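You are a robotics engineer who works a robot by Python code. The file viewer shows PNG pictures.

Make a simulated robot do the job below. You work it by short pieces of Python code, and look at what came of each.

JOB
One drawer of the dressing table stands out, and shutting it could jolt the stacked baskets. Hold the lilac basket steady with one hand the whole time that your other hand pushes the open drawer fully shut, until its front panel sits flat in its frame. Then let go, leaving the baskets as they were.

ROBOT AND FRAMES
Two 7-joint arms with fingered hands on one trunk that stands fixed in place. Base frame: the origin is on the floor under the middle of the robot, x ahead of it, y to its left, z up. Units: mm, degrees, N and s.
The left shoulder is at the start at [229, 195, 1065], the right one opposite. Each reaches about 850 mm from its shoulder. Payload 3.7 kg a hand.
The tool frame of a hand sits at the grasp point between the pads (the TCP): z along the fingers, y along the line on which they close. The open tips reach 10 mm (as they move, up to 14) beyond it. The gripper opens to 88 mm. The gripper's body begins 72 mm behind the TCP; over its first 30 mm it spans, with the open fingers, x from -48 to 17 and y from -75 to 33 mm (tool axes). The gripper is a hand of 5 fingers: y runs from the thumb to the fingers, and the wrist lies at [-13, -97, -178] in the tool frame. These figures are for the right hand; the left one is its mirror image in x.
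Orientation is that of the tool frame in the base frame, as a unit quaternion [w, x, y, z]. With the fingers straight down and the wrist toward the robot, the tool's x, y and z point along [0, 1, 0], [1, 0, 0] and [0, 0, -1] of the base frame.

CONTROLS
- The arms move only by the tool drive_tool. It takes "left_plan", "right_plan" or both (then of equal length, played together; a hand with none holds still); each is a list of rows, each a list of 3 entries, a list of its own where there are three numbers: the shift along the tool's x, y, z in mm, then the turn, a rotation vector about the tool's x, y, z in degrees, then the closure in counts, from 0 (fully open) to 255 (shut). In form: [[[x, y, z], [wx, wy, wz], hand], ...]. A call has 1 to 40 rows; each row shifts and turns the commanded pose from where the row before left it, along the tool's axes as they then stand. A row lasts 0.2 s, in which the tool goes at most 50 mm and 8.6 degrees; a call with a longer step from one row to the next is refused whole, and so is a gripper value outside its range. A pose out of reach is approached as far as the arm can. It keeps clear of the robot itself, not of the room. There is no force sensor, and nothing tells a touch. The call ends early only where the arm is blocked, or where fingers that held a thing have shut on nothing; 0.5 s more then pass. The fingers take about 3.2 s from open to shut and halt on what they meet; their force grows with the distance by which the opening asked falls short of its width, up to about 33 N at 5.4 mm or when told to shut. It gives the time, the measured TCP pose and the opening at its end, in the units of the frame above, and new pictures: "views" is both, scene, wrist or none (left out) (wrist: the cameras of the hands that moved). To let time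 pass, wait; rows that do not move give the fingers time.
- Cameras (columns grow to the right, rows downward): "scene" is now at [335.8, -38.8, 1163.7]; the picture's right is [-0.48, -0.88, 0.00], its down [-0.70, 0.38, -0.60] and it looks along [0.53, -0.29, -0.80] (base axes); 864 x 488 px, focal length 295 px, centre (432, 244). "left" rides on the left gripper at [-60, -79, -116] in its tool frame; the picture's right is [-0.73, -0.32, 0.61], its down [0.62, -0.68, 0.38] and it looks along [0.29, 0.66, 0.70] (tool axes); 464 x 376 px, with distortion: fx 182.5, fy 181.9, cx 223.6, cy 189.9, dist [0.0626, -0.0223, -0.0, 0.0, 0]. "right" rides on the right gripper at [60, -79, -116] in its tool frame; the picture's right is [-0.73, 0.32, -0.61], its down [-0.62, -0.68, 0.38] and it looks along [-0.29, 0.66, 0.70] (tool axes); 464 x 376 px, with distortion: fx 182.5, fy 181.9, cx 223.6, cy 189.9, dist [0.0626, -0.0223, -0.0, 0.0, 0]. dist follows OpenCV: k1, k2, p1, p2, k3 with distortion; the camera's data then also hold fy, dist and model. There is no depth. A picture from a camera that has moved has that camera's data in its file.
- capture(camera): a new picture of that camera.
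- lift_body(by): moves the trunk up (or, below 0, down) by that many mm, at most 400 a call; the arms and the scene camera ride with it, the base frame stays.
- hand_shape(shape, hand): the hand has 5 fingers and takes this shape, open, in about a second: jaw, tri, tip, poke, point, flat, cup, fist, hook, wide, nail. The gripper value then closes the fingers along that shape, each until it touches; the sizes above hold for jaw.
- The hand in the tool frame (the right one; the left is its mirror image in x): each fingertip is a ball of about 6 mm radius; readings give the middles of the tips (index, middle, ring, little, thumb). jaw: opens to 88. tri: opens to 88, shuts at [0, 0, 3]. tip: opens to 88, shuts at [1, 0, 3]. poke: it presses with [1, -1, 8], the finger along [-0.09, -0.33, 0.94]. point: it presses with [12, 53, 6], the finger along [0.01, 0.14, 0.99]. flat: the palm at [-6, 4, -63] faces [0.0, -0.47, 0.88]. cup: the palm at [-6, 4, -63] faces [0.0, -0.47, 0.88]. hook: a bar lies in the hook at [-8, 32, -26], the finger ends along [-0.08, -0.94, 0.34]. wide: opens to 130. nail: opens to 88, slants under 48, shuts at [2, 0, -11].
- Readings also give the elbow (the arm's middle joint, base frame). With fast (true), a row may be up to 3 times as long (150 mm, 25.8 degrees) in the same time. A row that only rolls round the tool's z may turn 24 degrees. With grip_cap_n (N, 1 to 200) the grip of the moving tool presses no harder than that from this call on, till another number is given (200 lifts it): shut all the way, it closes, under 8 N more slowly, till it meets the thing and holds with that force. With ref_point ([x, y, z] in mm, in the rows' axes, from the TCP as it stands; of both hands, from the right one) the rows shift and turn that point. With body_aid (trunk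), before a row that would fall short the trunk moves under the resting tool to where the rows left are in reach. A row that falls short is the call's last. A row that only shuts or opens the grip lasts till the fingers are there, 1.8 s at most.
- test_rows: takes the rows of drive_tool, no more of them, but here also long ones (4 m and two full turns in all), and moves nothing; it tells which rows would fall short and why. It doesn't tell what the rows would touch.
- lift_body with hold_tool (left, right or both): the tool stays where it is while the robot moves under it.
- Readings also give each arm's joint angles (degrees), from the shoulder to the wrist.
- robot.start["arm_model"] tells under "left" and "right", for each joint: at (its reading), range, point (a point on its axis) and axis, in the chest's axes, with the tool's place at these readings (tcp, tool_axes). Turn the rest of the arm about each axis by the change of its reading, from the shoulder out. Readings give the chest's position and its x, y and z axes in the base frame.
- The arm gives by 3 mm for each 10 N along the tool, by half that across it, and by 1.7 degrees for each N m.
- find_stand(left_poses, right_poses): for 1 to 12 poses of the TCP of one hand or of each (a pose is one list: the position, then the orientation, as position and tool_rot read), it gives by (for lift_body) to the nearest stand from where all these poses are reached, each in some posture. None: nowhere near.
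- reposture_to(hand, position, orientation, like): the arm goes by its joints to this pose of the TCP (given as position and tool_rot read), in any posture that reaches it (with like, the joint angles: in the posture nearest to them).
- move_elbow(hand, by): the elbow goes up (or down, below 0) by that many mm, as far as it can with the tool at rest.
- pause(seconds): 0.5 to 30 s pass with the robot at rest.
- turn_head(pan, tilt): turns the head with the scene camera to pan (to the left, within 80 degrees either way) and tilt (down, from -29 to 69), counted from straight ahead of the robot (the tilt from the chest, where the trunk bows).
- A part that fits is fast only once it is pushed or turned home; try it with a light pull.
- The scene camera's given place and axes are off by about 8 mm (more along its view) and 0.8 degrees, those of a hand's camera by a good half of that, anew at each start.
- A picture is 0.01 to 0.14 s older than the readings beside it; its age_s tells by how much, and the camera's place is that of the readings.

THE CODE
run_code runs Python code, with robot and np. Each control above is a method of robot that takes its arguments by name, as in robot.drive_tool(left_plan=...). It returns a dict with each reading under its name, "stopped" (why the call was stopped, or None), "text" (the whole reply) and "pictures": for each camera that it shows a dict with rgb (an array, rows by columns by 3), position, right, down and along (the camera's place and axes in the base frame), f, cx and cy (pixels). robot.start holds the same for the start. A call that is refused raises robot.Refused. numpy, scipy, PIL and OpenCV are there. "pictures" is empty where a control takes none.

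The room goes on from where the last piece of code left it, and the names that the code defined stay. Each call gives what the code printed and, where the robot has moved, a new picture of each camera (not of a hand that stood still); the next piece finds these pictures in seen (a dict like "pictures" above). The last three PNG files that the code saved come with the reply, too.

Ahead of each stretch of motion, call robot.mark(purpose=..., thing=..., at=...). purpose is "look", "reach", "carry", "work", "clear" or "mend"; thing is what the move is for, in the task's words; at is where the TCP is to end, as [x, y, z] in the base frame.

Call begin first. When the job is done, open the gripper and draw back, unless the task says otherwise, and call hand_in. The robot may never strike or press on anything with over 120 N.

Request:
begin()

```text
The code runs in /workdir/runs/start0.
t: 0.0
left_position: [505.0, 25.2, 1138.1]
left_tool_rot: [0.0, 0.706, 0.708, 0.001]
left_finger_gap: 87.7
left_shape: jaw
left_fingertips: [[-4.7, 49.0, 1.9], [8.8, 50.4, 2.9], [22.3, 49.9, -0.1], [36.0, 48.2, -16.1], [-0.2, -49.7, 1.2]]
left_joint angles: [154.3, 25.6, -61.2, 125.6, 96.7, -115.2, 99.2]
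left_elbow: [499.1, 313.2, 1218.9]
right_position: [443.1, -402.1, 1075.2]
right_tool_rot: [-0.001, 0.707, 0.707, 0.0]
right_finger_gap: 87.8
right_shape: jaw
right_fingertips: [[5.4, 49.1, 1.5], [-8.9, 50.0, 2.8], [-23.1, 50.5, -0.5], [-36.1, 47.9, -16.2], [0.0, -50.2, 0.8]]
right_joint angles: [95.2, 138.9, -36.5, 133.0, -56.9, 57.2, -171.8]
right_elbow: [42.8, -428.6, 1214.6]
trunk travel left (down, up): [-94.0, 322.0]
chest position: [213.3, 0.3, 1077.3]
chest axes: [[0.7921, 0.0, -0.6104], [0.0, 1.0, 0.0], [0.6104, 0.0, 0.7921]]
head pan, tilt: [-28.8, 52.8]
at 0 s; pictures: scene, right, left
```

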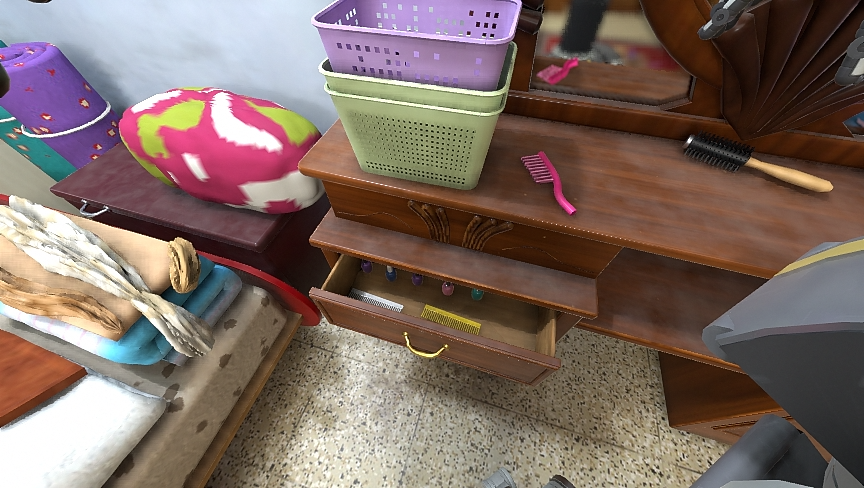

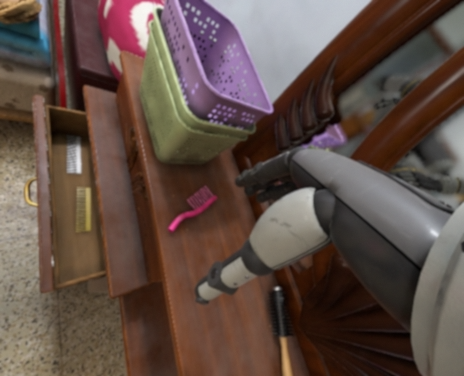

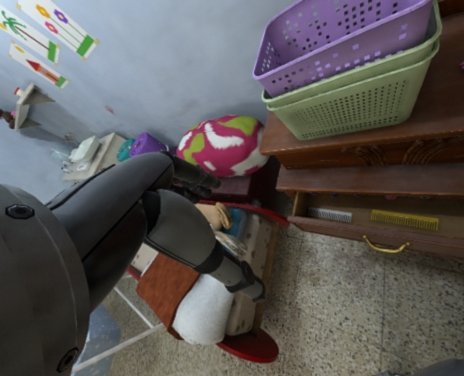

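```python
import cv2, json
from PIL import Image
S=robot.start
print(S.keys())
print(S['arm_model'])
P0=S['pictures']
for k,p in P0.items():
    print(k,{a:(b if a!='rgb' else b.shape) for a,b in p.items()})
    Image.fromarray(p['rgb']).save(f'{k}0.png')
def zoom(p,box,s,name,grid=20):
    x0,y0,x1,y1=box
    im=cv2.resize(p['rgb'][y0:y1,x0:x1],None,fx=s,fy=s,interpolation=cv2.INTER_CUBIC).copy()
    for x in range((x0//grid+1)*grid,x1,grid):
        X=int((x-x0+.5)*s); cv2.line(im,(X,0),(X,8),(255,255,0),1); cv2.putText(im,str(x),(X-10,20),0,.35,(255,255,0),1)
        for y in range((y0//grid+1)*grid,y1,grid):
            cv2.circle(im,(X,int((y-y0+.5)*s)),1,(0,255,255),-1)
    for y in range((y0//grid+1)*grid,y1,grid):
        Y=int((y-y0+.5)*s); cv2.line(im,(0,Y),(8,Y),(255,255,0),1); cv2.putText(im,str(y),(10,Y+4),0,.35,(255,255,0),1)
    Image.fromarray(im).save(name)
zoom(P0['scene'],(280,0,640,400),3,'a.png')
zoom(P0['left'],(232,0,464,280),4,'b.png')
zoom(P0['right'],(0,0,300,320),4,'c.png')
```

```text
dict_keys(['stopped', 'text', 't', 'left_position', 'left_tool_rot', 'left_finger_gap', 'left_shape', 'left_fingertips', 'left_joint angles', 'left_elbow', 'right_position', 'right_tool_rot', 'right_finger_gap', 'right_shape', 'right_fingertips', 'right_joint angles', 'right_elbow', 'trunk travel left (down, up)', 'chest position', 'chest axes', 'head pan, tilt', 'pictures', 'arm_model'])
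{'left': {'at': [154.29, 25.58, -61.17, 125.6, 96.71, -115.17, 99.21], 'range': [[-66.0, 170.0], [-23.0, 147.0], [-147.0, 147.0], [2.0, 144.0], [-164.0, 164.0], [-115.0, 115.0], [-172.0, 172.0]], 'point': [[20.0, 125.0, 0.0], [20.0, 195.0, 0.0], [59.1, 238.1, 81.1], [142.1, 315.0, 287.0], [102.9, 223.9, 313.8], [9.4, 37.1, 308.4], [62.4, 37.2, 293.8]], 'axis': [[0.0, -1.0, 0.0], [-0.901, 0.0, 0.4338], [-0.3913, -0.4318, -0.8127], [0.8796, -0.435, -0.1924], [0.4477, 0.8938, 0.0259], [-0.2623, 0.159, -0.9518], [-0.9641, -0.0006, 0.2656]], 'slides': [False, False, False, False, False, False, False], 'tcp': [194.7, 24.6, 226.7], 'tool_axes': [[-0.0009, 1.0, -0.0008], [0.7923, 0.0012, 0.6101], [0.6101, -0.0001, -0.7923]]}, 'right': {'at': [95.16, 138.89, -36.51, 132.95, -56.89, 57.18, -171.77], 'range': [[-66.0, 170.0], [-23.0, 147.0], [-147.0, 147.0], [2.0, 144.0], [-164.0, 164.0], [-115.0, 115.0], [-172.0, 172.0]], 'point': [[20.0, -125.0, 0.0], [20.0, -195.0, 0.0], [-54.9, -260.6, -6.8], [-220.2, -427.3, 2.5], [-157.1, -439.1, 82.8], [-1.8, -414.0, 220.2], [51.2, -414.0, 205.6]], 'axis': [[0.0, -1.0, 0.0], [0.09, 0.0, -0.9959], [-0.7504, -0.6574, -0.0678], [-0.5799, 0.6057, 0.5449], [0.7435, 0.1199, 0.6579], [-0.0377, 0.9898, -0.1377], [0.9641, -0.0002, -0.2657]], 'slides': [False, False, False, False, False, False, False], 'tcp': [183.4, -401.5, 138.4], 'tool_axes': [[0.0003, 1.0, 0.0003], [0.7924, -0.0004, 0.61], [0.61, 0.0001, -0.7924]]}}
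scene {'position': array([ 335.8,  -38.8, 1163.7]), 'right': array([-0.4813, -0.8765,  0.    ]), 'down': array([-0.6983,  0.3834, -0.6044]), 'along': array([ 0.5298, -0.2909, -0.7966]), 'f': 294.7, 'cx': 432.0, 'cy': 244.0, 'age_s': 0.022, 'rgb': (488, 864, 3)}
right {'position': array([ 364.6, -342.9, 1191.2]), 'right': array([ 0.3218, -0.726 ,  0.6078]), 'down': array([-0.6813, -0.6233, -0.3838]), 'along': array([ 0.6575, -0.2907, -0.6951]), 'f': 182.5, 'cx': 223.6, 'cy': 189.9, 'fy': 181.9, 'dist': array([ 0.0626, -0.0223, -0.    ,  0.    ,  0.    ]), 'model': 'radial', 'age_s': 0.043, 'rgb': (376, 464, 3)}
left {'position': array([ 427.1,  -35.1, 1254.8]), 'right': array([-0.322 , -0.7268, -0.6068]), 'down': array([-0.6829,  0.6222, -0.3829]), 'along': array([ 0.6558,  0.291 , -0.6966]), 'f': 182.5, 'cx': 223.6, 'cy': 189.9, 'fy': 181.9, 'dist': array([ 0.0626, -0.0223, -0.    ,  0.    ,  0.    ]), 'model': 'radial', 'age_s': 0.02, 'rgb': (376, 464, 3)}
at 0 s; pictures: a.png, b.png, c.png
```

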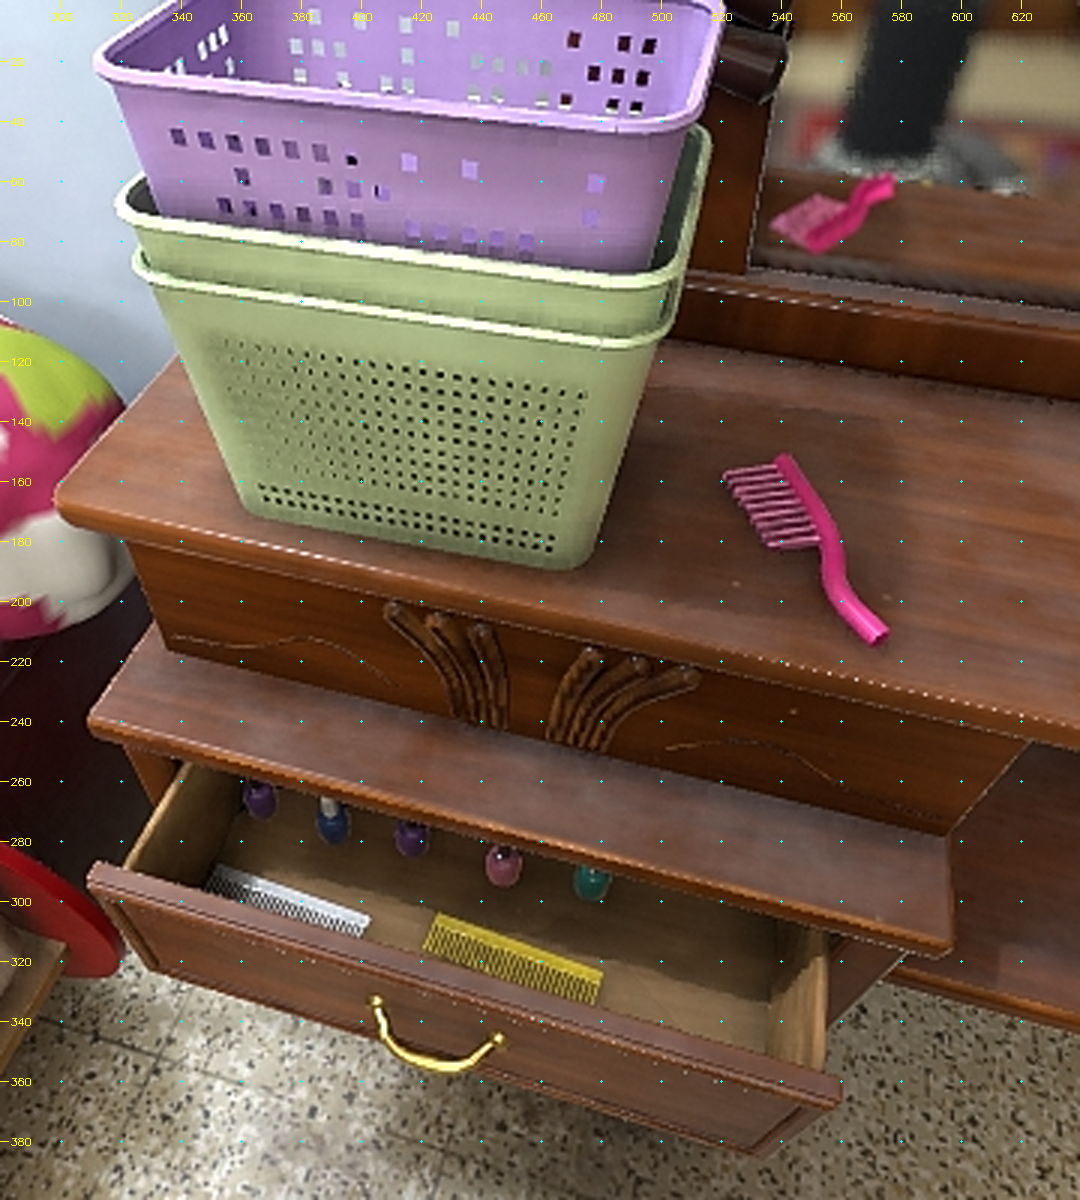

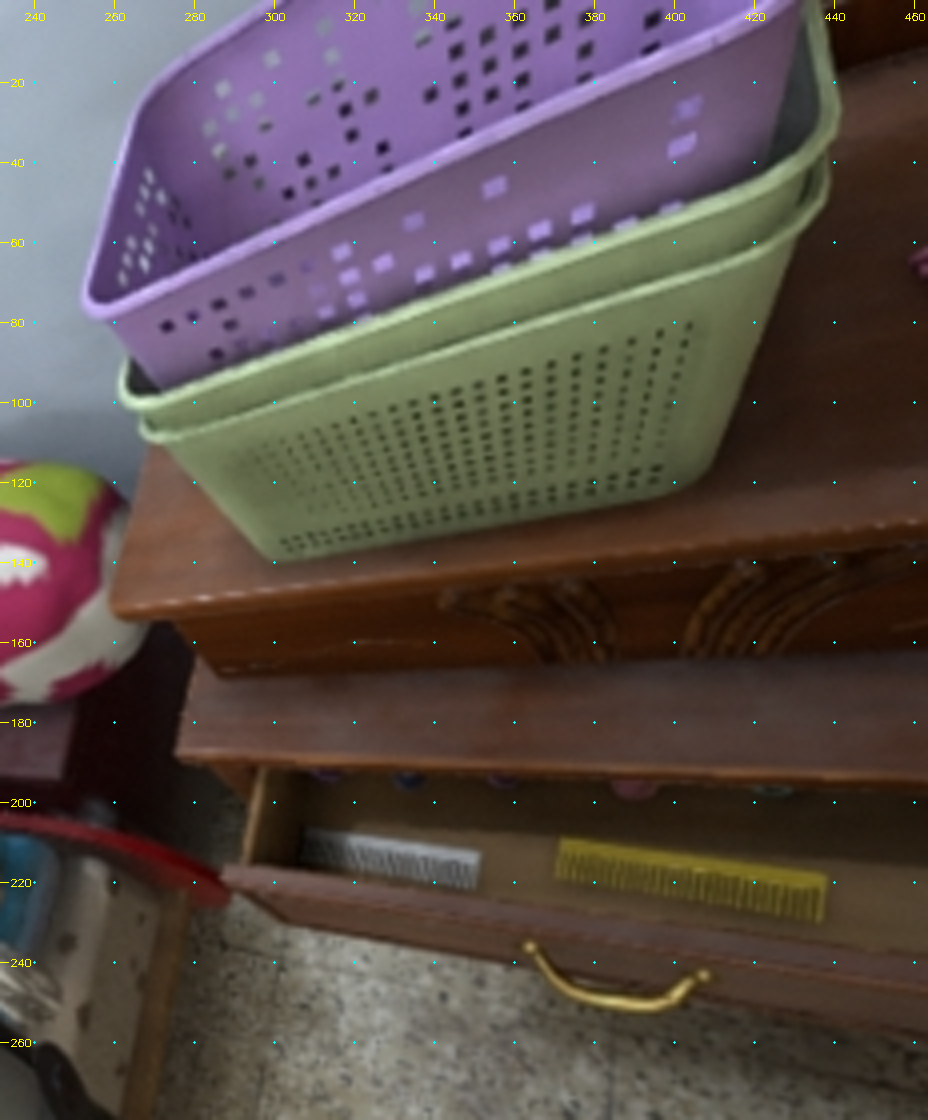

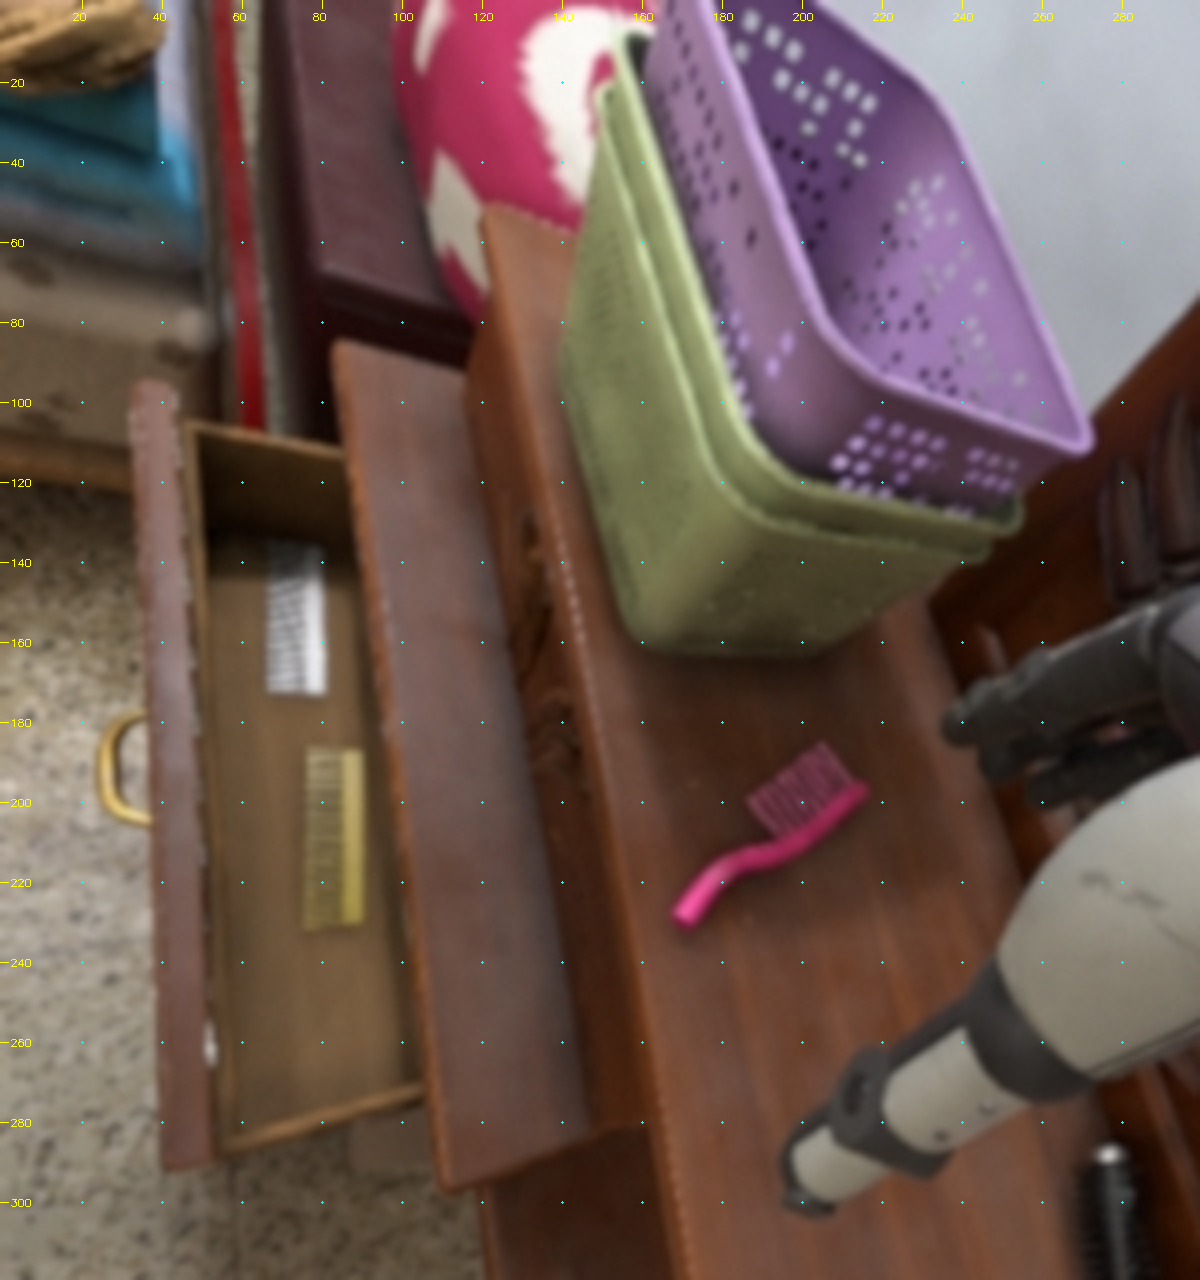

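```python
from scipy.spatial.transform import Rotation as Rot
from scipy.optimize import least_squares
np.set_printoptions(precision=1,suppress=True)
def K(p): return np.array([[p['f'],0,p['cx']],[0,p.get('fy',p['f']),p['cy']],[0,0,1.]])
def D(p): return np.array(p.get('dist',np.zeros(5)),float)
def RC(p): return np.array([p['right'],p['down'],p['along']],float)
def ray(p,uv):
    n=cv2.undistortPoints(np.array([[uv]],float),K(p),D(p))[0,0]
    d=RC(p).T@np.array([n[0],n[1],1]); return np.array(p['position'],float),d/np.linalg.norm(d)
def proj(p,X):
    X=np.atleast_2d(np.array(X,float)); c=(X-p['position'])@RC(p).T
    return cv2.projectPoints(c,np.zeros(3),np.zeros(3),K(p),D(p))[0][:,0]
def tri(obs):
    A=np.zeros((3,3));b=np.zeros(3)
    for p,uv in obs:
        o,d=ray(p,uv);M=np.eye(3)-np.outer(d,d);A+=M;b+=M@o
    X=np.linalg.solve(A,b)
    return X,[np.round(proj(p,X)[0]-uv,1) for p,uv in obs]
def onz(p,uv,z):
    o,d=ray(p,uv);return o+d*(z-o[2])/d[2]
s,l,r=P0['scene'],P0['left'],P0['right']
fs=lambda x,y:(280+x/3-.5,y/3-.5)
fl=lambda x,y:(232+x/4-.5,y/4-.5)
fr=lambda x,y:(x/4-.5,y/4-.5)
pts={'drawerL':dict(scene=fs(88,880),left=fl(221,880),right=fr(133,383)),
'drawerR':dict(scene=fs(838,1104),right=fr(163,1170)),
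'ledgeL':dict(scene=fs(89,718),left=fl(177,748),right=fr(335,343)),
'ledgeR':dict(scene=fs(952,944),right=fr(447,1190)),
'topL':dict(scene=fs(55,494),left=fl(110,606),right=fr(486,206)),
'pink':dict(scene=fs(878,636),right=fr(683,917)),
'ycombL':dict(scene=fs(437,913),left=fl(561,839),right=fr(362,750)),
'ycombR':dict(scene=fs(603,972),left=fl(826,875),right=fr(364,922)),
'wcombR':dict(scene=fs(371,917),left=fl(481,852),right=fr(325,692)),
'handleL':dict(scene=fs(376,1001),left=fl(529,946)),
'handleR':dict(scene=fs(500,1039),left=fl(704,975)),
'handleM':dict(scene=fs(432,1064),left=fl(615,1003),right=fr(105,770)),
'apronR':dict(scene=fs(948,834),right=fr(590,1133)),
'apronL':dict(scene=fs(167,650),left=fl(217,677),right=fr(466,372)),
'hole1':dict(scene=fs(596,183),left=fl(689,107),right=fr(786,342)),
'hole2':dict(scene=fs(591,218),left=fl(682,146),right=fr(773,367)),
'hole3':dict(scene=fs(470,169),left=fl(494,187),right=fr(751,238)),
'hole4':dict(scene=fs(178,136),left=fl(167,326)),
}
for k,v in pts.items():
    print(k,*tri([(P0[c],uv) for c,uv in v.items()]))
```

```text
drawerL [722.8  54.8 599.6] [array([-2.9,  1.3]), array([ 1.4, -1.2]), array([-0.3,  0. ])]
drawerR [ 354.5 -313.7  594.5] [array([-1. , -1.2]), array([-1.1,  1.3])]
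ledgeL [843.   12.7 630.3] [array([-2.8, -0.1]), array([ 1.3, -0.4]), array([0.1, 0.3])]
ledgeR [ 394.9 -438.9  618. ] [array([-1.8, -1.8]), array([-1.3,  2. ])]
topL [910.9 -29.9 776.9] [array([-3.3,  0.4]), array([ 1.3, -1.6]), array([-0.6,  0.4])]
pink [ 540.1 -434.4  780.2] [array([-1.7, -2.4]), array([-1.2,  2. ])]
ycombL [ 650.7 -185.2  445.1] [array([-1.9, -0.2]), array([ 0.9, -1.4]), array([-1.3,  1. ])]
ycombR [ 536.9 -286.1  438.1] [array([-1.8, -0.3]), array([ 1.1, -1.1]), array([-1.1,  1. ])]
wcombR [ 674.1 -131.6  448.9] [array([-2.1, -0.3]), array([ 0.9, -1.2]), array([-1.3,  1. ])]
handleL [571.6 -96.  528.2] [array([-1.6,  0.7]), array([ 1.3, -0.6])]
handleR [ 506.7 -164.2  517.9] [array([-1.5,  0.6]), array([ 1.5, -0.5])]
handleM [ 518.  -111.7  518.6] [array([-2.6, -0.7]), array([ 1.1, -1.4]), array([-2.2,  1.5])]
apronR [ 453.1 -493.9  627. ] [array([-1.2, -1.3]), array([-0.7,  1.4])]
apronL [871.4 -60.6 653.2] [array([-4.1, -3.4]), array([ 0.8, -2. ]), array([-3.3,  3.1])]
hole1 [ 677.8 -288.8 1005.9] [array([-3.8, -2.3]), array([ 3.3, -4.2]), array([-2.1,  2.7])]
hole2 [ 680.  -289.3  991.1] [array([-4.1, -2.3]), array([ 3.5, -4.3]), array([-2.3,  2.8])]
hole3 [ 716.3 -247.9 1006.2] [array([-4.1, -2.2]), array([ 2.8, -4.1]), array([-2.2,  2.9])]
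hole4 [ 812.1 -146.3 1003.2] [array([-3.6,  0.9]), array([ 2., -2.])]
at 0 s; pictures: none, as the robot has not moved
```

```python
zoom(P0['scene'],(300,0,540,130),6,'a.png',10)
zoom(P0['left'],(240,0,464,130),6,'b.png',10)
zoom(P0['right'],(140,0,290,170),7,'c.png',10)
```

```text
at 0 s; pictures: a.png, b.png, c.png
```

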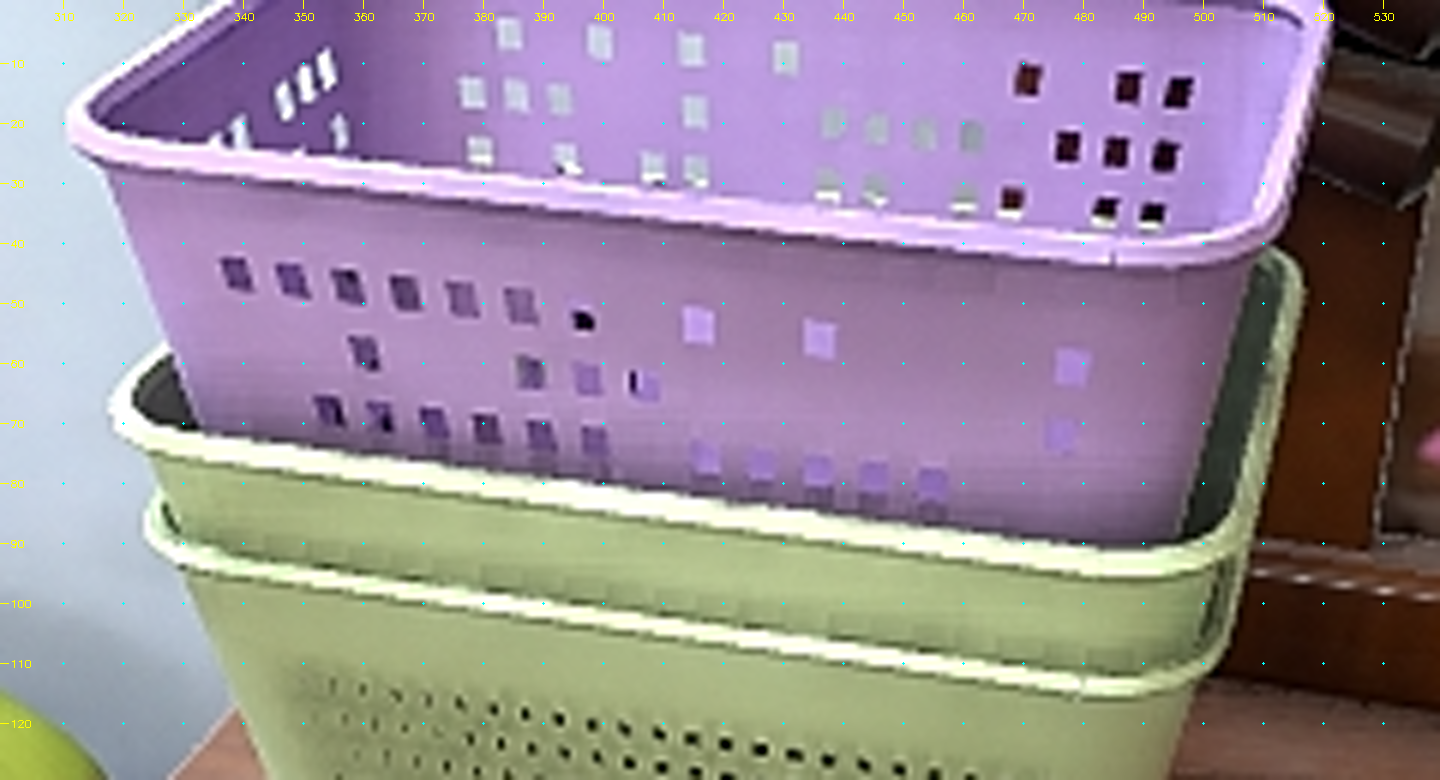

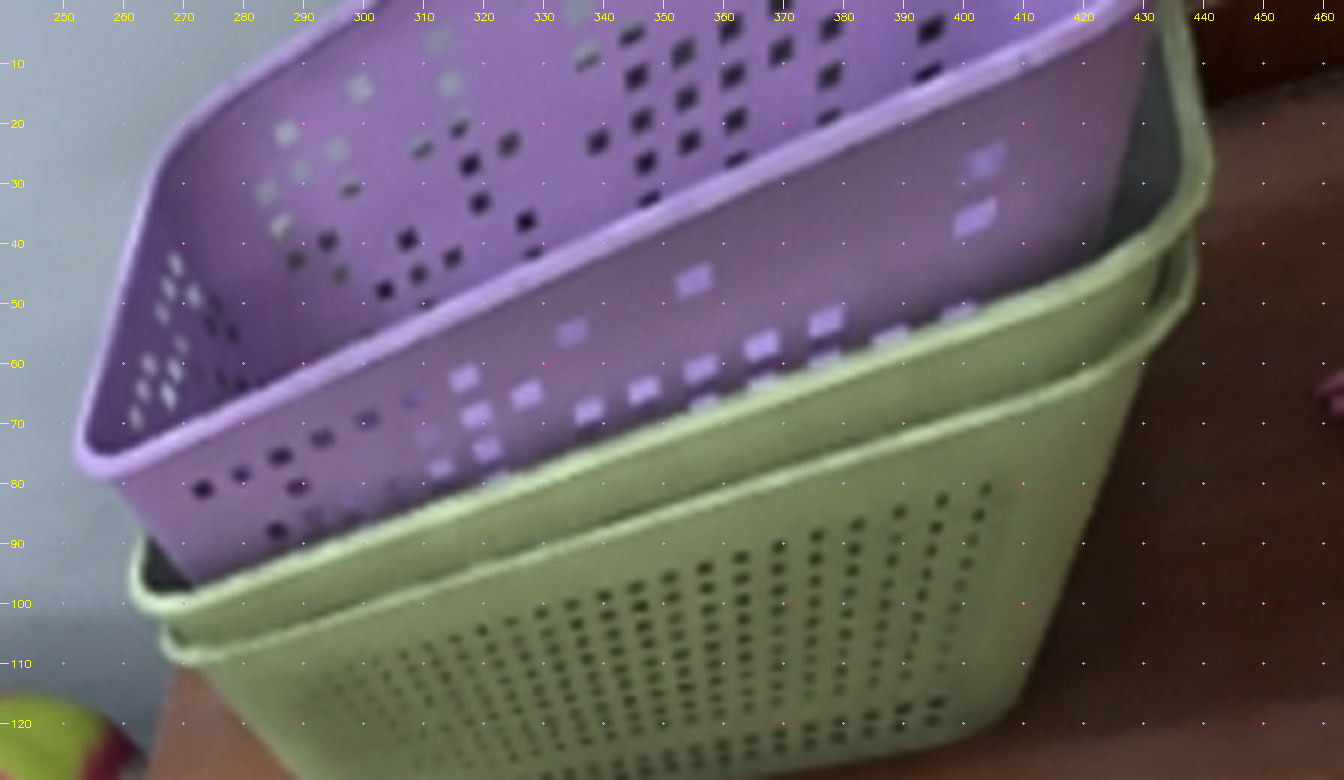

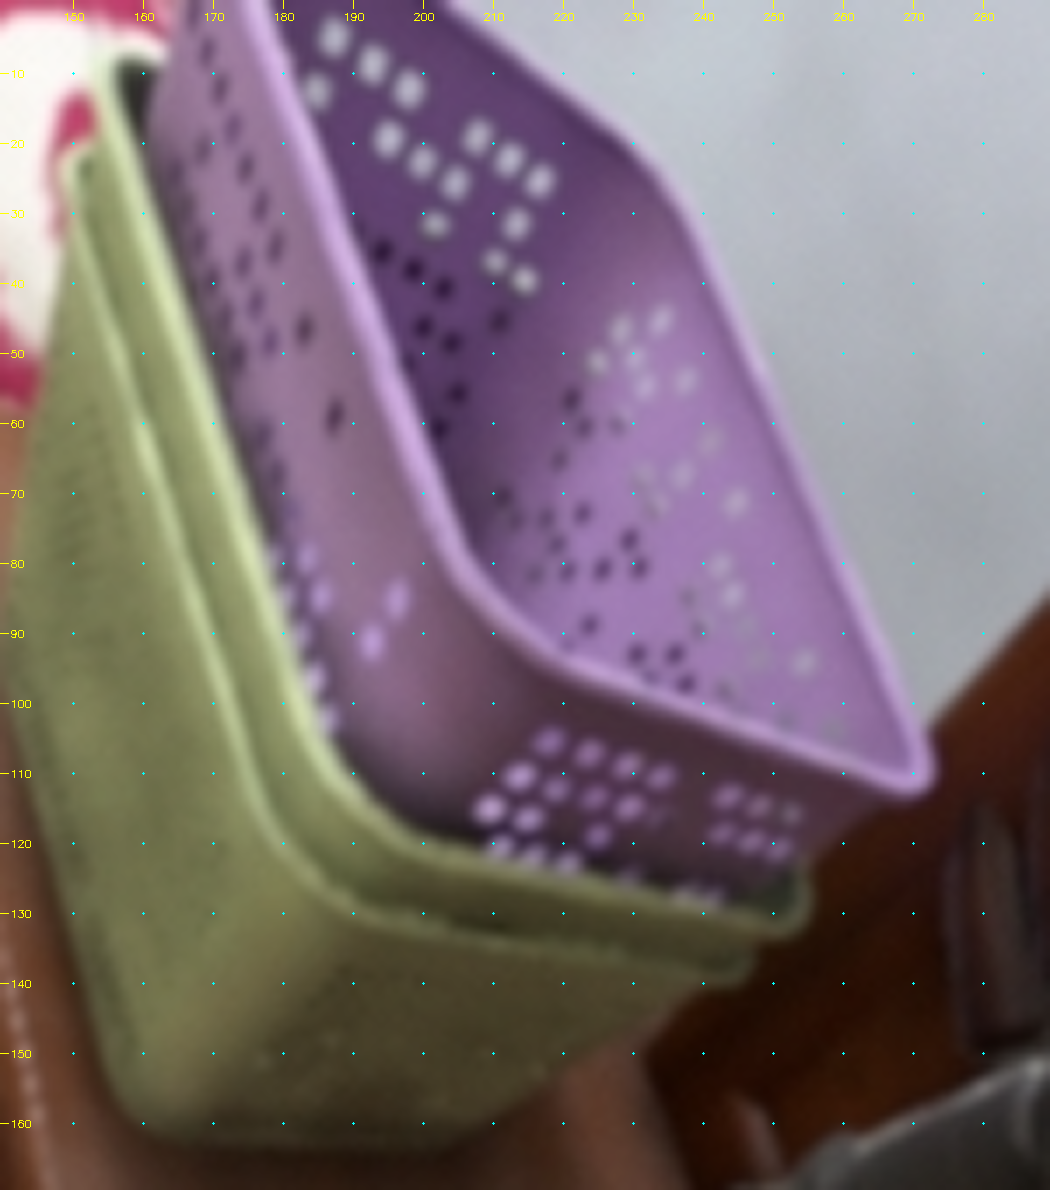

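```python
gs=lambda x,y:(300+x/6-.5,y/6-.5)
gl=lambda x,y:(240+x/6-.5,y/6-.5)
gr=lambda x,y:(140+x/7-.5,y/7-.5)
pts.update({'hole1':dict(scene=gs(1073,367),left=gl(985,162),right=gr(397,599)),
'hole2':dict(scene=gs(1061,436),left=gl(975,218),right=gr(372,641)),
'hole3':dict(scene=gs(820,339),left=gl(693,280),right=gr(335,416)),
'hole5':dict(scene=gs(698,326),left=gl(571,332),right=gr(304,330)),
'hole4':dict(scene=gs(236,273),left=gl(203,489),right=gr(194,10)),
'hole6':dict(scene=gs(347,286),left=gl(280,457),right=gr(219,89)),
'hole7':dict(scene=gs(932,482),left=gl(826,321),right=gr(322,597)),
'hole8':dict(scene=gs(364,353),left=gl(298,487),right=gr(203,152)),
'back1':dict(scene=gs(473,92),left=gl(267,192),right=gr(598,362)),
'back2':dict(scene=gs(509,33),left=gl(287,132),right=gr(662,321)),
'back3':dict(scene=gs(600,41),left=gl(360,88),right=gr(686,381)),
})
pts.pop('apronL',None)
for k in ['back1','back2','back3']:
    print(k,*tri([(P0[c],uv) for c,uv in pts[k].items()]))
bk={k:pts.pop(k) for k in ['back1','back2','back3']}
def adj(p,e):
    q=dict(p);R=RC(p)
    q['position']=np.array(p['position'])+R.T@e[:3]
    R2=Rot.from_rotvec(np.radians(e[3:])).as_matrix().T@R
    q['right'],q['down'],q['along']=R2
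    return q
names=list(pts);cams=['scene','left','right']
X0=np.array([tri([(P0[c],uv) for c,uv in pts[k].items()])[0] for k in names])
sig={'scene':np.array([4,4,7,.5,.5,.5]),'left':np.array([2.5,2.5,4,.3,.3,.3]),'right':np.array([2.5,2.5,4,.3,.3,.3])}
def res(x):
    E=x[:18].reshape(3,6);X=dict(zip(names,x[18:].reshape(-1,3)))
    C={c:adj(P0[c],e) for c,e in zip(cams,E)}
    o=[e/sig[c] for c,e in zip(cams,E)]
    for k in names:
        for c,uv in pts[k].items(): o.append((proj(C[c],X[k])[0]-uv)/(.4 if 'hole' in k else .8))
    o.append(np.array([X['drawerL'][2]-X['drawerR'][2],X['ledgeL'][2]-X['ledgeR'][2],X['ycombL'][2]-X['ycombR'][2],X['handleL'][2]-X['handleR'][2]])/2)
    return np.concatenate(o)
sol=least_squares(res,np.r_[np.zeros(18),X0.ravel()],loss='soft_l1')
E=dict(zip(cams,sol.x[:18].reshape(3,6)));X=dict(zip(names,sol.x[18:].reshape(-1,3)))
C={c:adj(P0[c],E[c]) for c in cams}
print(E,sol.cost)
for a,b in [('drawerL','drawerR'),('ledgeL','ledgeR'),('hole4','hole1')]:
    d=X[a]-X[b];print(np.degrees(np.arctan2(d[1],d[0])))
d=X['drawerL']-X['drawerR']+X['ledgeL']-X['ledgeR'];d[2]=0
U=d/np.linalg.norm(d);N=np.array([U[1],-U[0],0]);Z=np.array([0,0,1.])
F=np.array([N,U,Z])
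for k in names: print(k,X[k],F@X[k],[np.round(proj(C[c],X[k])[0]-uv,1) for c,uv in pts[k].items()])
for k in bk: 
    x,e=tri([(C[c],uv) for c,uv in bk[k].items()]);print(k,F@x,e)
```

```text
back1 [ 952.2 -259.2  988.6] [array([-3.9,  1.7]), array([ 2.9, -2.4]), array([ 0.6, -0.7])]
back2 [ 944.3 -269.7 1008.1] [array([-4.2, -1.7]), array([ 2.1, -4.4]), array([-1.9,  2.3])]
back3 [ 925.6 -290.2 1007.7] [array([-4.2, -1.6]), array([ 2.3, -4.7]), array([-1.9,  2.2])]
{'scene': array([-1.7, -2.1, -2.9,  0. , -0.3, -0.6]), 'left': array([-0.6, -1.6, -3.3,  0.2,  0.1, -0.2]), 'right': array([-3.2,  1.6,  2.3, -0.1, -0.1,  0. ])} 11.47768659926227
45.00410615569197
45.018963244390946
47.22912802984152
drawerL [722.6  54.5 599.7] [472.6 549.4 599.7] [array([-0.1,  0.6]), array([ 0.8, -0. ]), array([ 0.5, -1.1])]
drawerR [ 355.4 -312.8  599.8] [472.5  30.  599.8] [array([0. , 0.1]), array([ 0.1, -0.1])]
ledgeL [845.7  14.6 626.2] [587.8 608.2 626.2] [array([-0.1,  0.2]), array([0.5, 1. ]), array([ 0.9, -0.5])]
ledgeR [ 395.8 -435.6  626.1] [587.9 -28.2 626.1] [array([-0.2, -0.3]), array([-0.2,  0.3])]
topL [916.4 -28.  773.6] [667.9 628.1 773.6] [array([0. , 0.7]), array([ 0.3, -0.1]), array([ 0.7, -0.9])]
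pink [ 540.8 -432.1  782.2] [688.   76.8 782.2] [array([-0. , -0.1]), array([-0.1,  0.1])]
ycombL [ 650.5 -186.1  446.9] [591.6 328.3 446.9] [array([-0., -0.]), array([-0.1, -0.2]), array([-0.1,  0.2])]
ycombR [ 535.9 -285.9  446.8] [581.1 176.6 446.8] [array([ 0.1, -0.1]), array([0. , 0.1]), array([-0. , -0.1])]
wcombR [ 674.1 -132.4  449.3] [570.4 382.9 449.3] [array([-0.2, -0.2]), array([0., 0.]), array([-0.2,  0.3])]
handleL [574.4 -97.7 524.8] [475.3 337.  524.8] [array([0.1, 0.1]), array([-0.1, -0.1])]
handleR [ 507.3 -165.   524.7] [475.4 242.  524.7] [array([ 0. , -0.1]), array([-0. ,  0.2])]
handleM [ 518.1 -113.5  517.2] [446.7 286.  517.2] [array([-0.6, -0.5]), array([ 0.1, -0.3]), array([-0.4,  1.3])]
apronR [ 453.7 -489.1  634.7] [666.7 -25.2 634.7] [array([0.3, 0.4]), array([ 0.2, -0.5])]
hole1 [ 679.4 -288.8 1006.6] [ 684.7  276.  1006.6] [array([0.1, 0. ]), array([-0. ,  0.1]), array([ 0.1, -0.1])]
hole2 [ 681.2 -288.8  992.1] [686.  277.3 992.1] [array([-0.1, -0.2]), array([0.1, 0.1]), array([0. , 0.1])]
hole3 [ 718.3 -247.6 1006.5] [ 683.   332.7 1006.5] [array([-0. , -0.1]), array([0., 0.]), array([-0.1,  0.1])]
hole4 [ 813.1 -144.3 1007.1] [ 677.1  472.7 1007.1] [array([ 0. , -0.2]), array([-0.1, -0.1]), array([-0.4,  0.3])]
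hole5 [ 737.4 -226.9 1006.4] [ 681.9  360.9 1006.4] [array([-0. , -0.1]), array([0., 0.]), array([-0. ,  0.1])]
hole6 [ 794.9 -164.9 1006.4] [ 678.8  445.4 1006.4] [array([0. , 0.1]), array([-0.1, -0.1]), array([-0.1, -0. ])]
hole7 [ 702.4 -269.1  977.7] [687.  306.3 977.7] [array([-0. ,  0.1]), array([ 0. , -0.2]), array([-0. , -0.1])]
hole8 [ 795.9 -166.5  991.7] [680.6 444.9 991.7] [array([0.1, 0.2]), array([-0.1, -0.1]), array([ 0.1, -0.2])]
back1 [860.2 494.4 987.9] [array([0. , 3.5]), array([1.1, 1.2]), array([ 2.3, -2.9])]
back2 [ 862.7  481.8 1007.3] [array([-0.3,  0.3]), array([ 0.2, -0.5]), array([-0.1,  0. ])]
back3 [ 863.7  453.6 1007. ] [array([-0.3,  0.4]), array([ 0.2, -0.6]), array([-0., -0.])]
at 0 s; pictures: none, as the robot has not moved
```

```python
W=lambda n,u,z: F.T@np.array([n,u,z],float)
def onn(p,uv,n):
    o,d=ray(p,uv);return F@(o+d*(n-N@o)/(N@d))
def onu(p,uv,u):
    o,d=ray(p,uv);return F@(o+d*(u-U@o)/(U@d))
rimobs={'scene':[gs(*a) for a in [(200,158),(400,178),(600,199),(800,220),(1000,241),(1150,253),(1250,236),(1290,160),(1315,70),(78,125),(130,72),(200,18)]],
'left':[gl(*a) for a in [(200,427),(400,337),(600,245),(800,153),(1000,61),(1100,13),(95,464),(100,370),(135,245),(180,132),(300,48)]],
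'right':[gr(*a) for a in [(262,15),(322,190),(385,358),(440,520),(490,612),(570,667),(700,712),(850,769),(920,778),(870,620),(790,435),(690,220),(620,140),(500,38)]]}
def rim(x,m=400):
    n0,u0,z,a,b,rad,th=x
    out=[]
    for (sx,sy,a0) in [(1,1,0),(-1,1,90),(-1,-1,180),(1,-1,270)]:
        t=np.radians(np.linspace(a0,a0+90,15));out+=list(np.c_[sx*(a-rad)+rad*np.cos(t),sy*(b-rad)+rad*np.sin(t)])
    out=np.array(out+[out[0]]);c,s_=np.cos(np.radians(th)),np.sin(np.radians(th))
    out=out@np.array([[c,s_],[-s_,c]])+[n0,u0]
    return np.c_[out,np.full(len(out),z)]@F
def dpoly(P,q):
    a=P[:-1];d=P[1:]-a;t=np.clip(((q-a)*d).sum(1)/(d*d).sum(1),0,1);v=q-a-t[:,None]*d;i=np.argmin((v*v).sum(1))
    return np.linalg.norm(v[i])*np.sign(d[i,0]*v[i,1]-d[i,1]*v[i,0])
def rr(x):
    R=rim(x);return np.array([dpoly(proj(C[c],R),np.array(q)) for c in cams for q in rimobs[c]])
so=least_squares(rr,[770,378,1040,100,140,30,2]);print(so.x,so.fun);RIM=so.x
# drawer front lower corners, frame
print('panel lower L',onn(C['scene'],fs(158,973),472.5),'lower R',onn(C['scene'],fs(765,1158),472.5))
print('panel rear top', F@onz(C['scene'],fs(842,1082),599.8),F@onz(C['right'],fr(216,1165),599.8),F@onz(C['right'],fr(178,390),599.8))
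zoom(P0['scene'],(500,260,640,400),8,'a.png',10)
zoom(P0['scene'],(290,220,400,340),8,'b.png',10)
zoom(P0['right'],(20,240,150,320),8,'c.png',10)
```

```text
[ 773.9  382.4 1030.2   95.9  138.5   30.3    2. ] [ 0.3  0.2  0.4  0.5  0.6  0.4  0.5  0.3  0.3 -0.3 -0.2  1.   0.   0.1
 -0.1 -0.3 -0.5 -0.1 -0.1 -0.5 -0.3  0.2 -0.6 -0.7 -0.2 -0.4  0.1  0.8
 -0.3 -0.9 -0.7 -0.6  0.6  0.8  0.2 -0.2  0.7]
panel lower L [472.5 541.9 437.5] lower R [472.5  32.4 448.5]
panel rear top [486.8  28.3 599.8] [492.3  24.5 599.8] [493.8 547.4 599.8]
at 0 s; pictures: a.png, b.png, c.png
```

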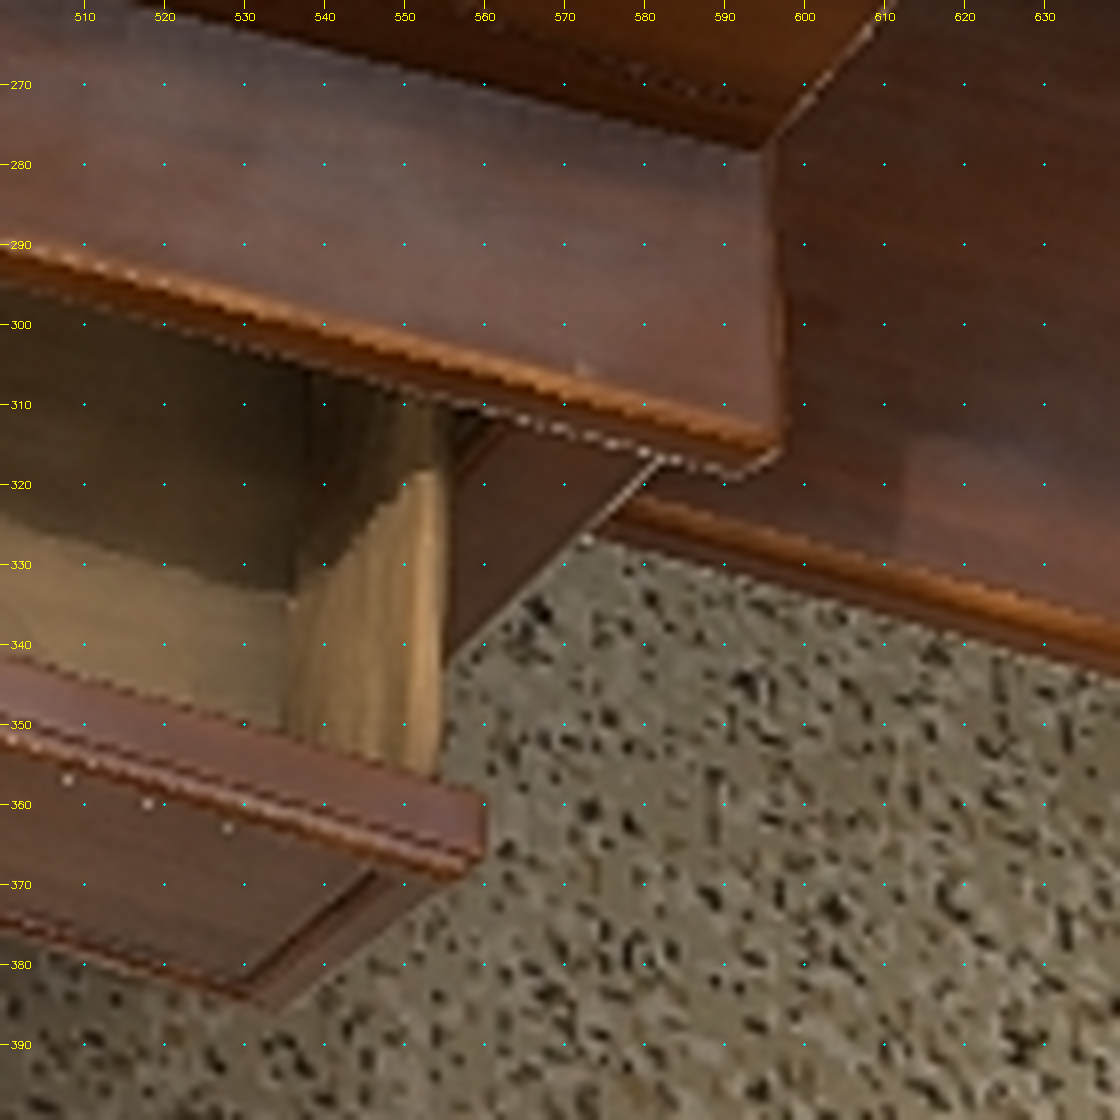

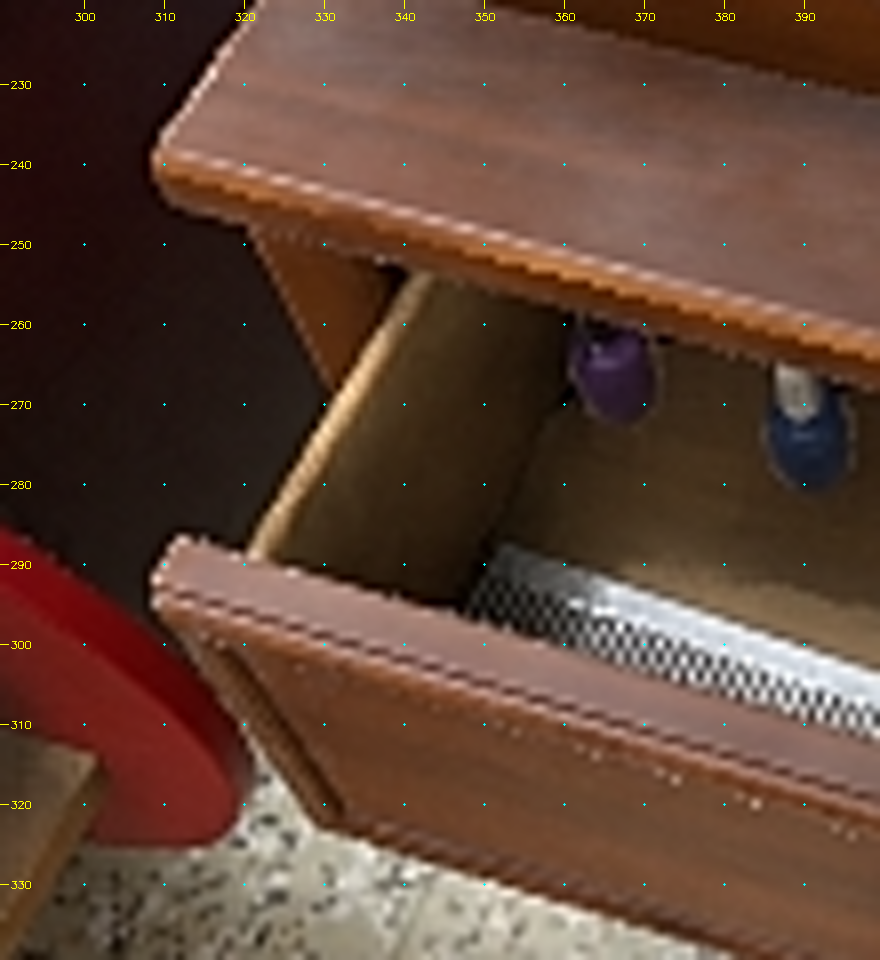

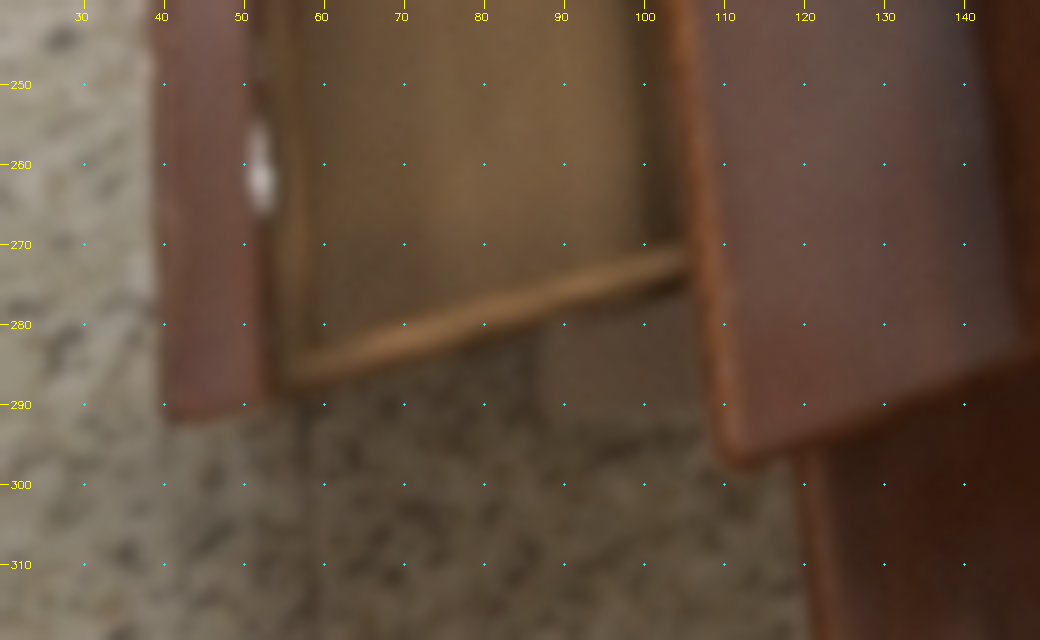

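```python
for n in [590,600,605,610,615,620,630]:
    a=onn(C['scene'],(582,316.7),n);a2=onn(C['scene'],(555.3,342.2),n);b=onn(C['scene'],(320.6,248.5),n);b2=onn(C['scene'],(330.8,268),n);i=onn(C['scene'],(562.5,313),n)
    print(n,a,a2,b,b2,(a[1]+a2[1]+b[1]+b2[1])/4,i)
def quat(R):
    q=Rot.from_matrix(R).as_quat();return [float(q[3]),*map(float,q[:3])]
def mat(q): return Rot.from_quat([*q[1:],q[0]]).as_matrix()
def frame(yaw,pitch,roll=0):
    # pitch: fingers tilted from straight down toward heading yaw
    R0=np.array([[0,1,0],[1,0,0],[0,0,-1.]]).T
    return Rot.from_euler('z',yaw,degrees=True).as_matrix()@Rot.from_euler('y',-pitch,degrees=True).as_matrix()@R0@Rot.from_euler('z',roll,degrees=True).as_matrix()
for pitch in [0,15,30,45]:
    pl=[*W(678,385,1012),*quat(frame(-43,pitch))]
    print('L',pitch,robot.find_stand(left_poses=[pl])['text'])
for u in [290,190,140]:
  for pitch in [30,45,60,75]:
    pr=[[*W(n,u,545),*quat(frame(-45,pitch))] for n in (430,520,610)]
    print('R',u,pitch,robot.find_stand(right_poses=pr)['text'])
```

```text
590 [590.  -12.2 596.9] [590.   -9.9 440.8] [590.  590.4 593. ] [590.  589.2 506.3] 289.3752835635744 [590.   24.5 591. ]
600 [600.  -19.  579.3] [600.  -16.7 418.5] [600.  602.  575.4] [600.  600.7 486. ] 291.7645511440934 [600.   18.7 573.3]
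605 [605.  -22.5 570.6] [605.  -20.1 407.3] [605.  607.9 566.6] [605.  606.5 475.9] 292.95918493435295 [605.   15.9 564.5]
610 [610.  -25.9 561.8] [610.  -23.5 396.2] [610.  613.7 557.7] [610.  612.3 465.7] 294.1538187246125 [610.   13.  555.6]
615 [615.  -29.3 553.1] [615.  -26.9 385. ] [615.  619.5 548.9] [615.  618.1 455.6] 295.348452514872 [615.   10.1 546.8]
620 [620.  -32.8 544.3] [620.  -30.3 373.9] [620.  625.3 540.1] [620.  623.9 445.4] 296.54308630513157 [620.    7.2 537.9]
630 [630.  -39.7 526.8] [630.  -37.1 351.6] [630.  636.9 522.5] [630.  635.5 425.1] 298.9323538856506 [630.    1.5 520.2]
L 0 by: 0.0
L 15 by: 0.0
L 30 by: 0.0
L 45 by: 0.0
R 290 30 by: 0.0
R 290 45 by: 0.0
R 290 60 by: None
R 290 75 by: None
R 190 30 by: 0.0
R 190 45 by: None
R 190 60 by: None
R 190 75 by: None
R 140 30 by: 0.0
R 140 45 by: None
R 140 60 by: None
R 140 75 by: None
at 0 s; pictures: scene
```

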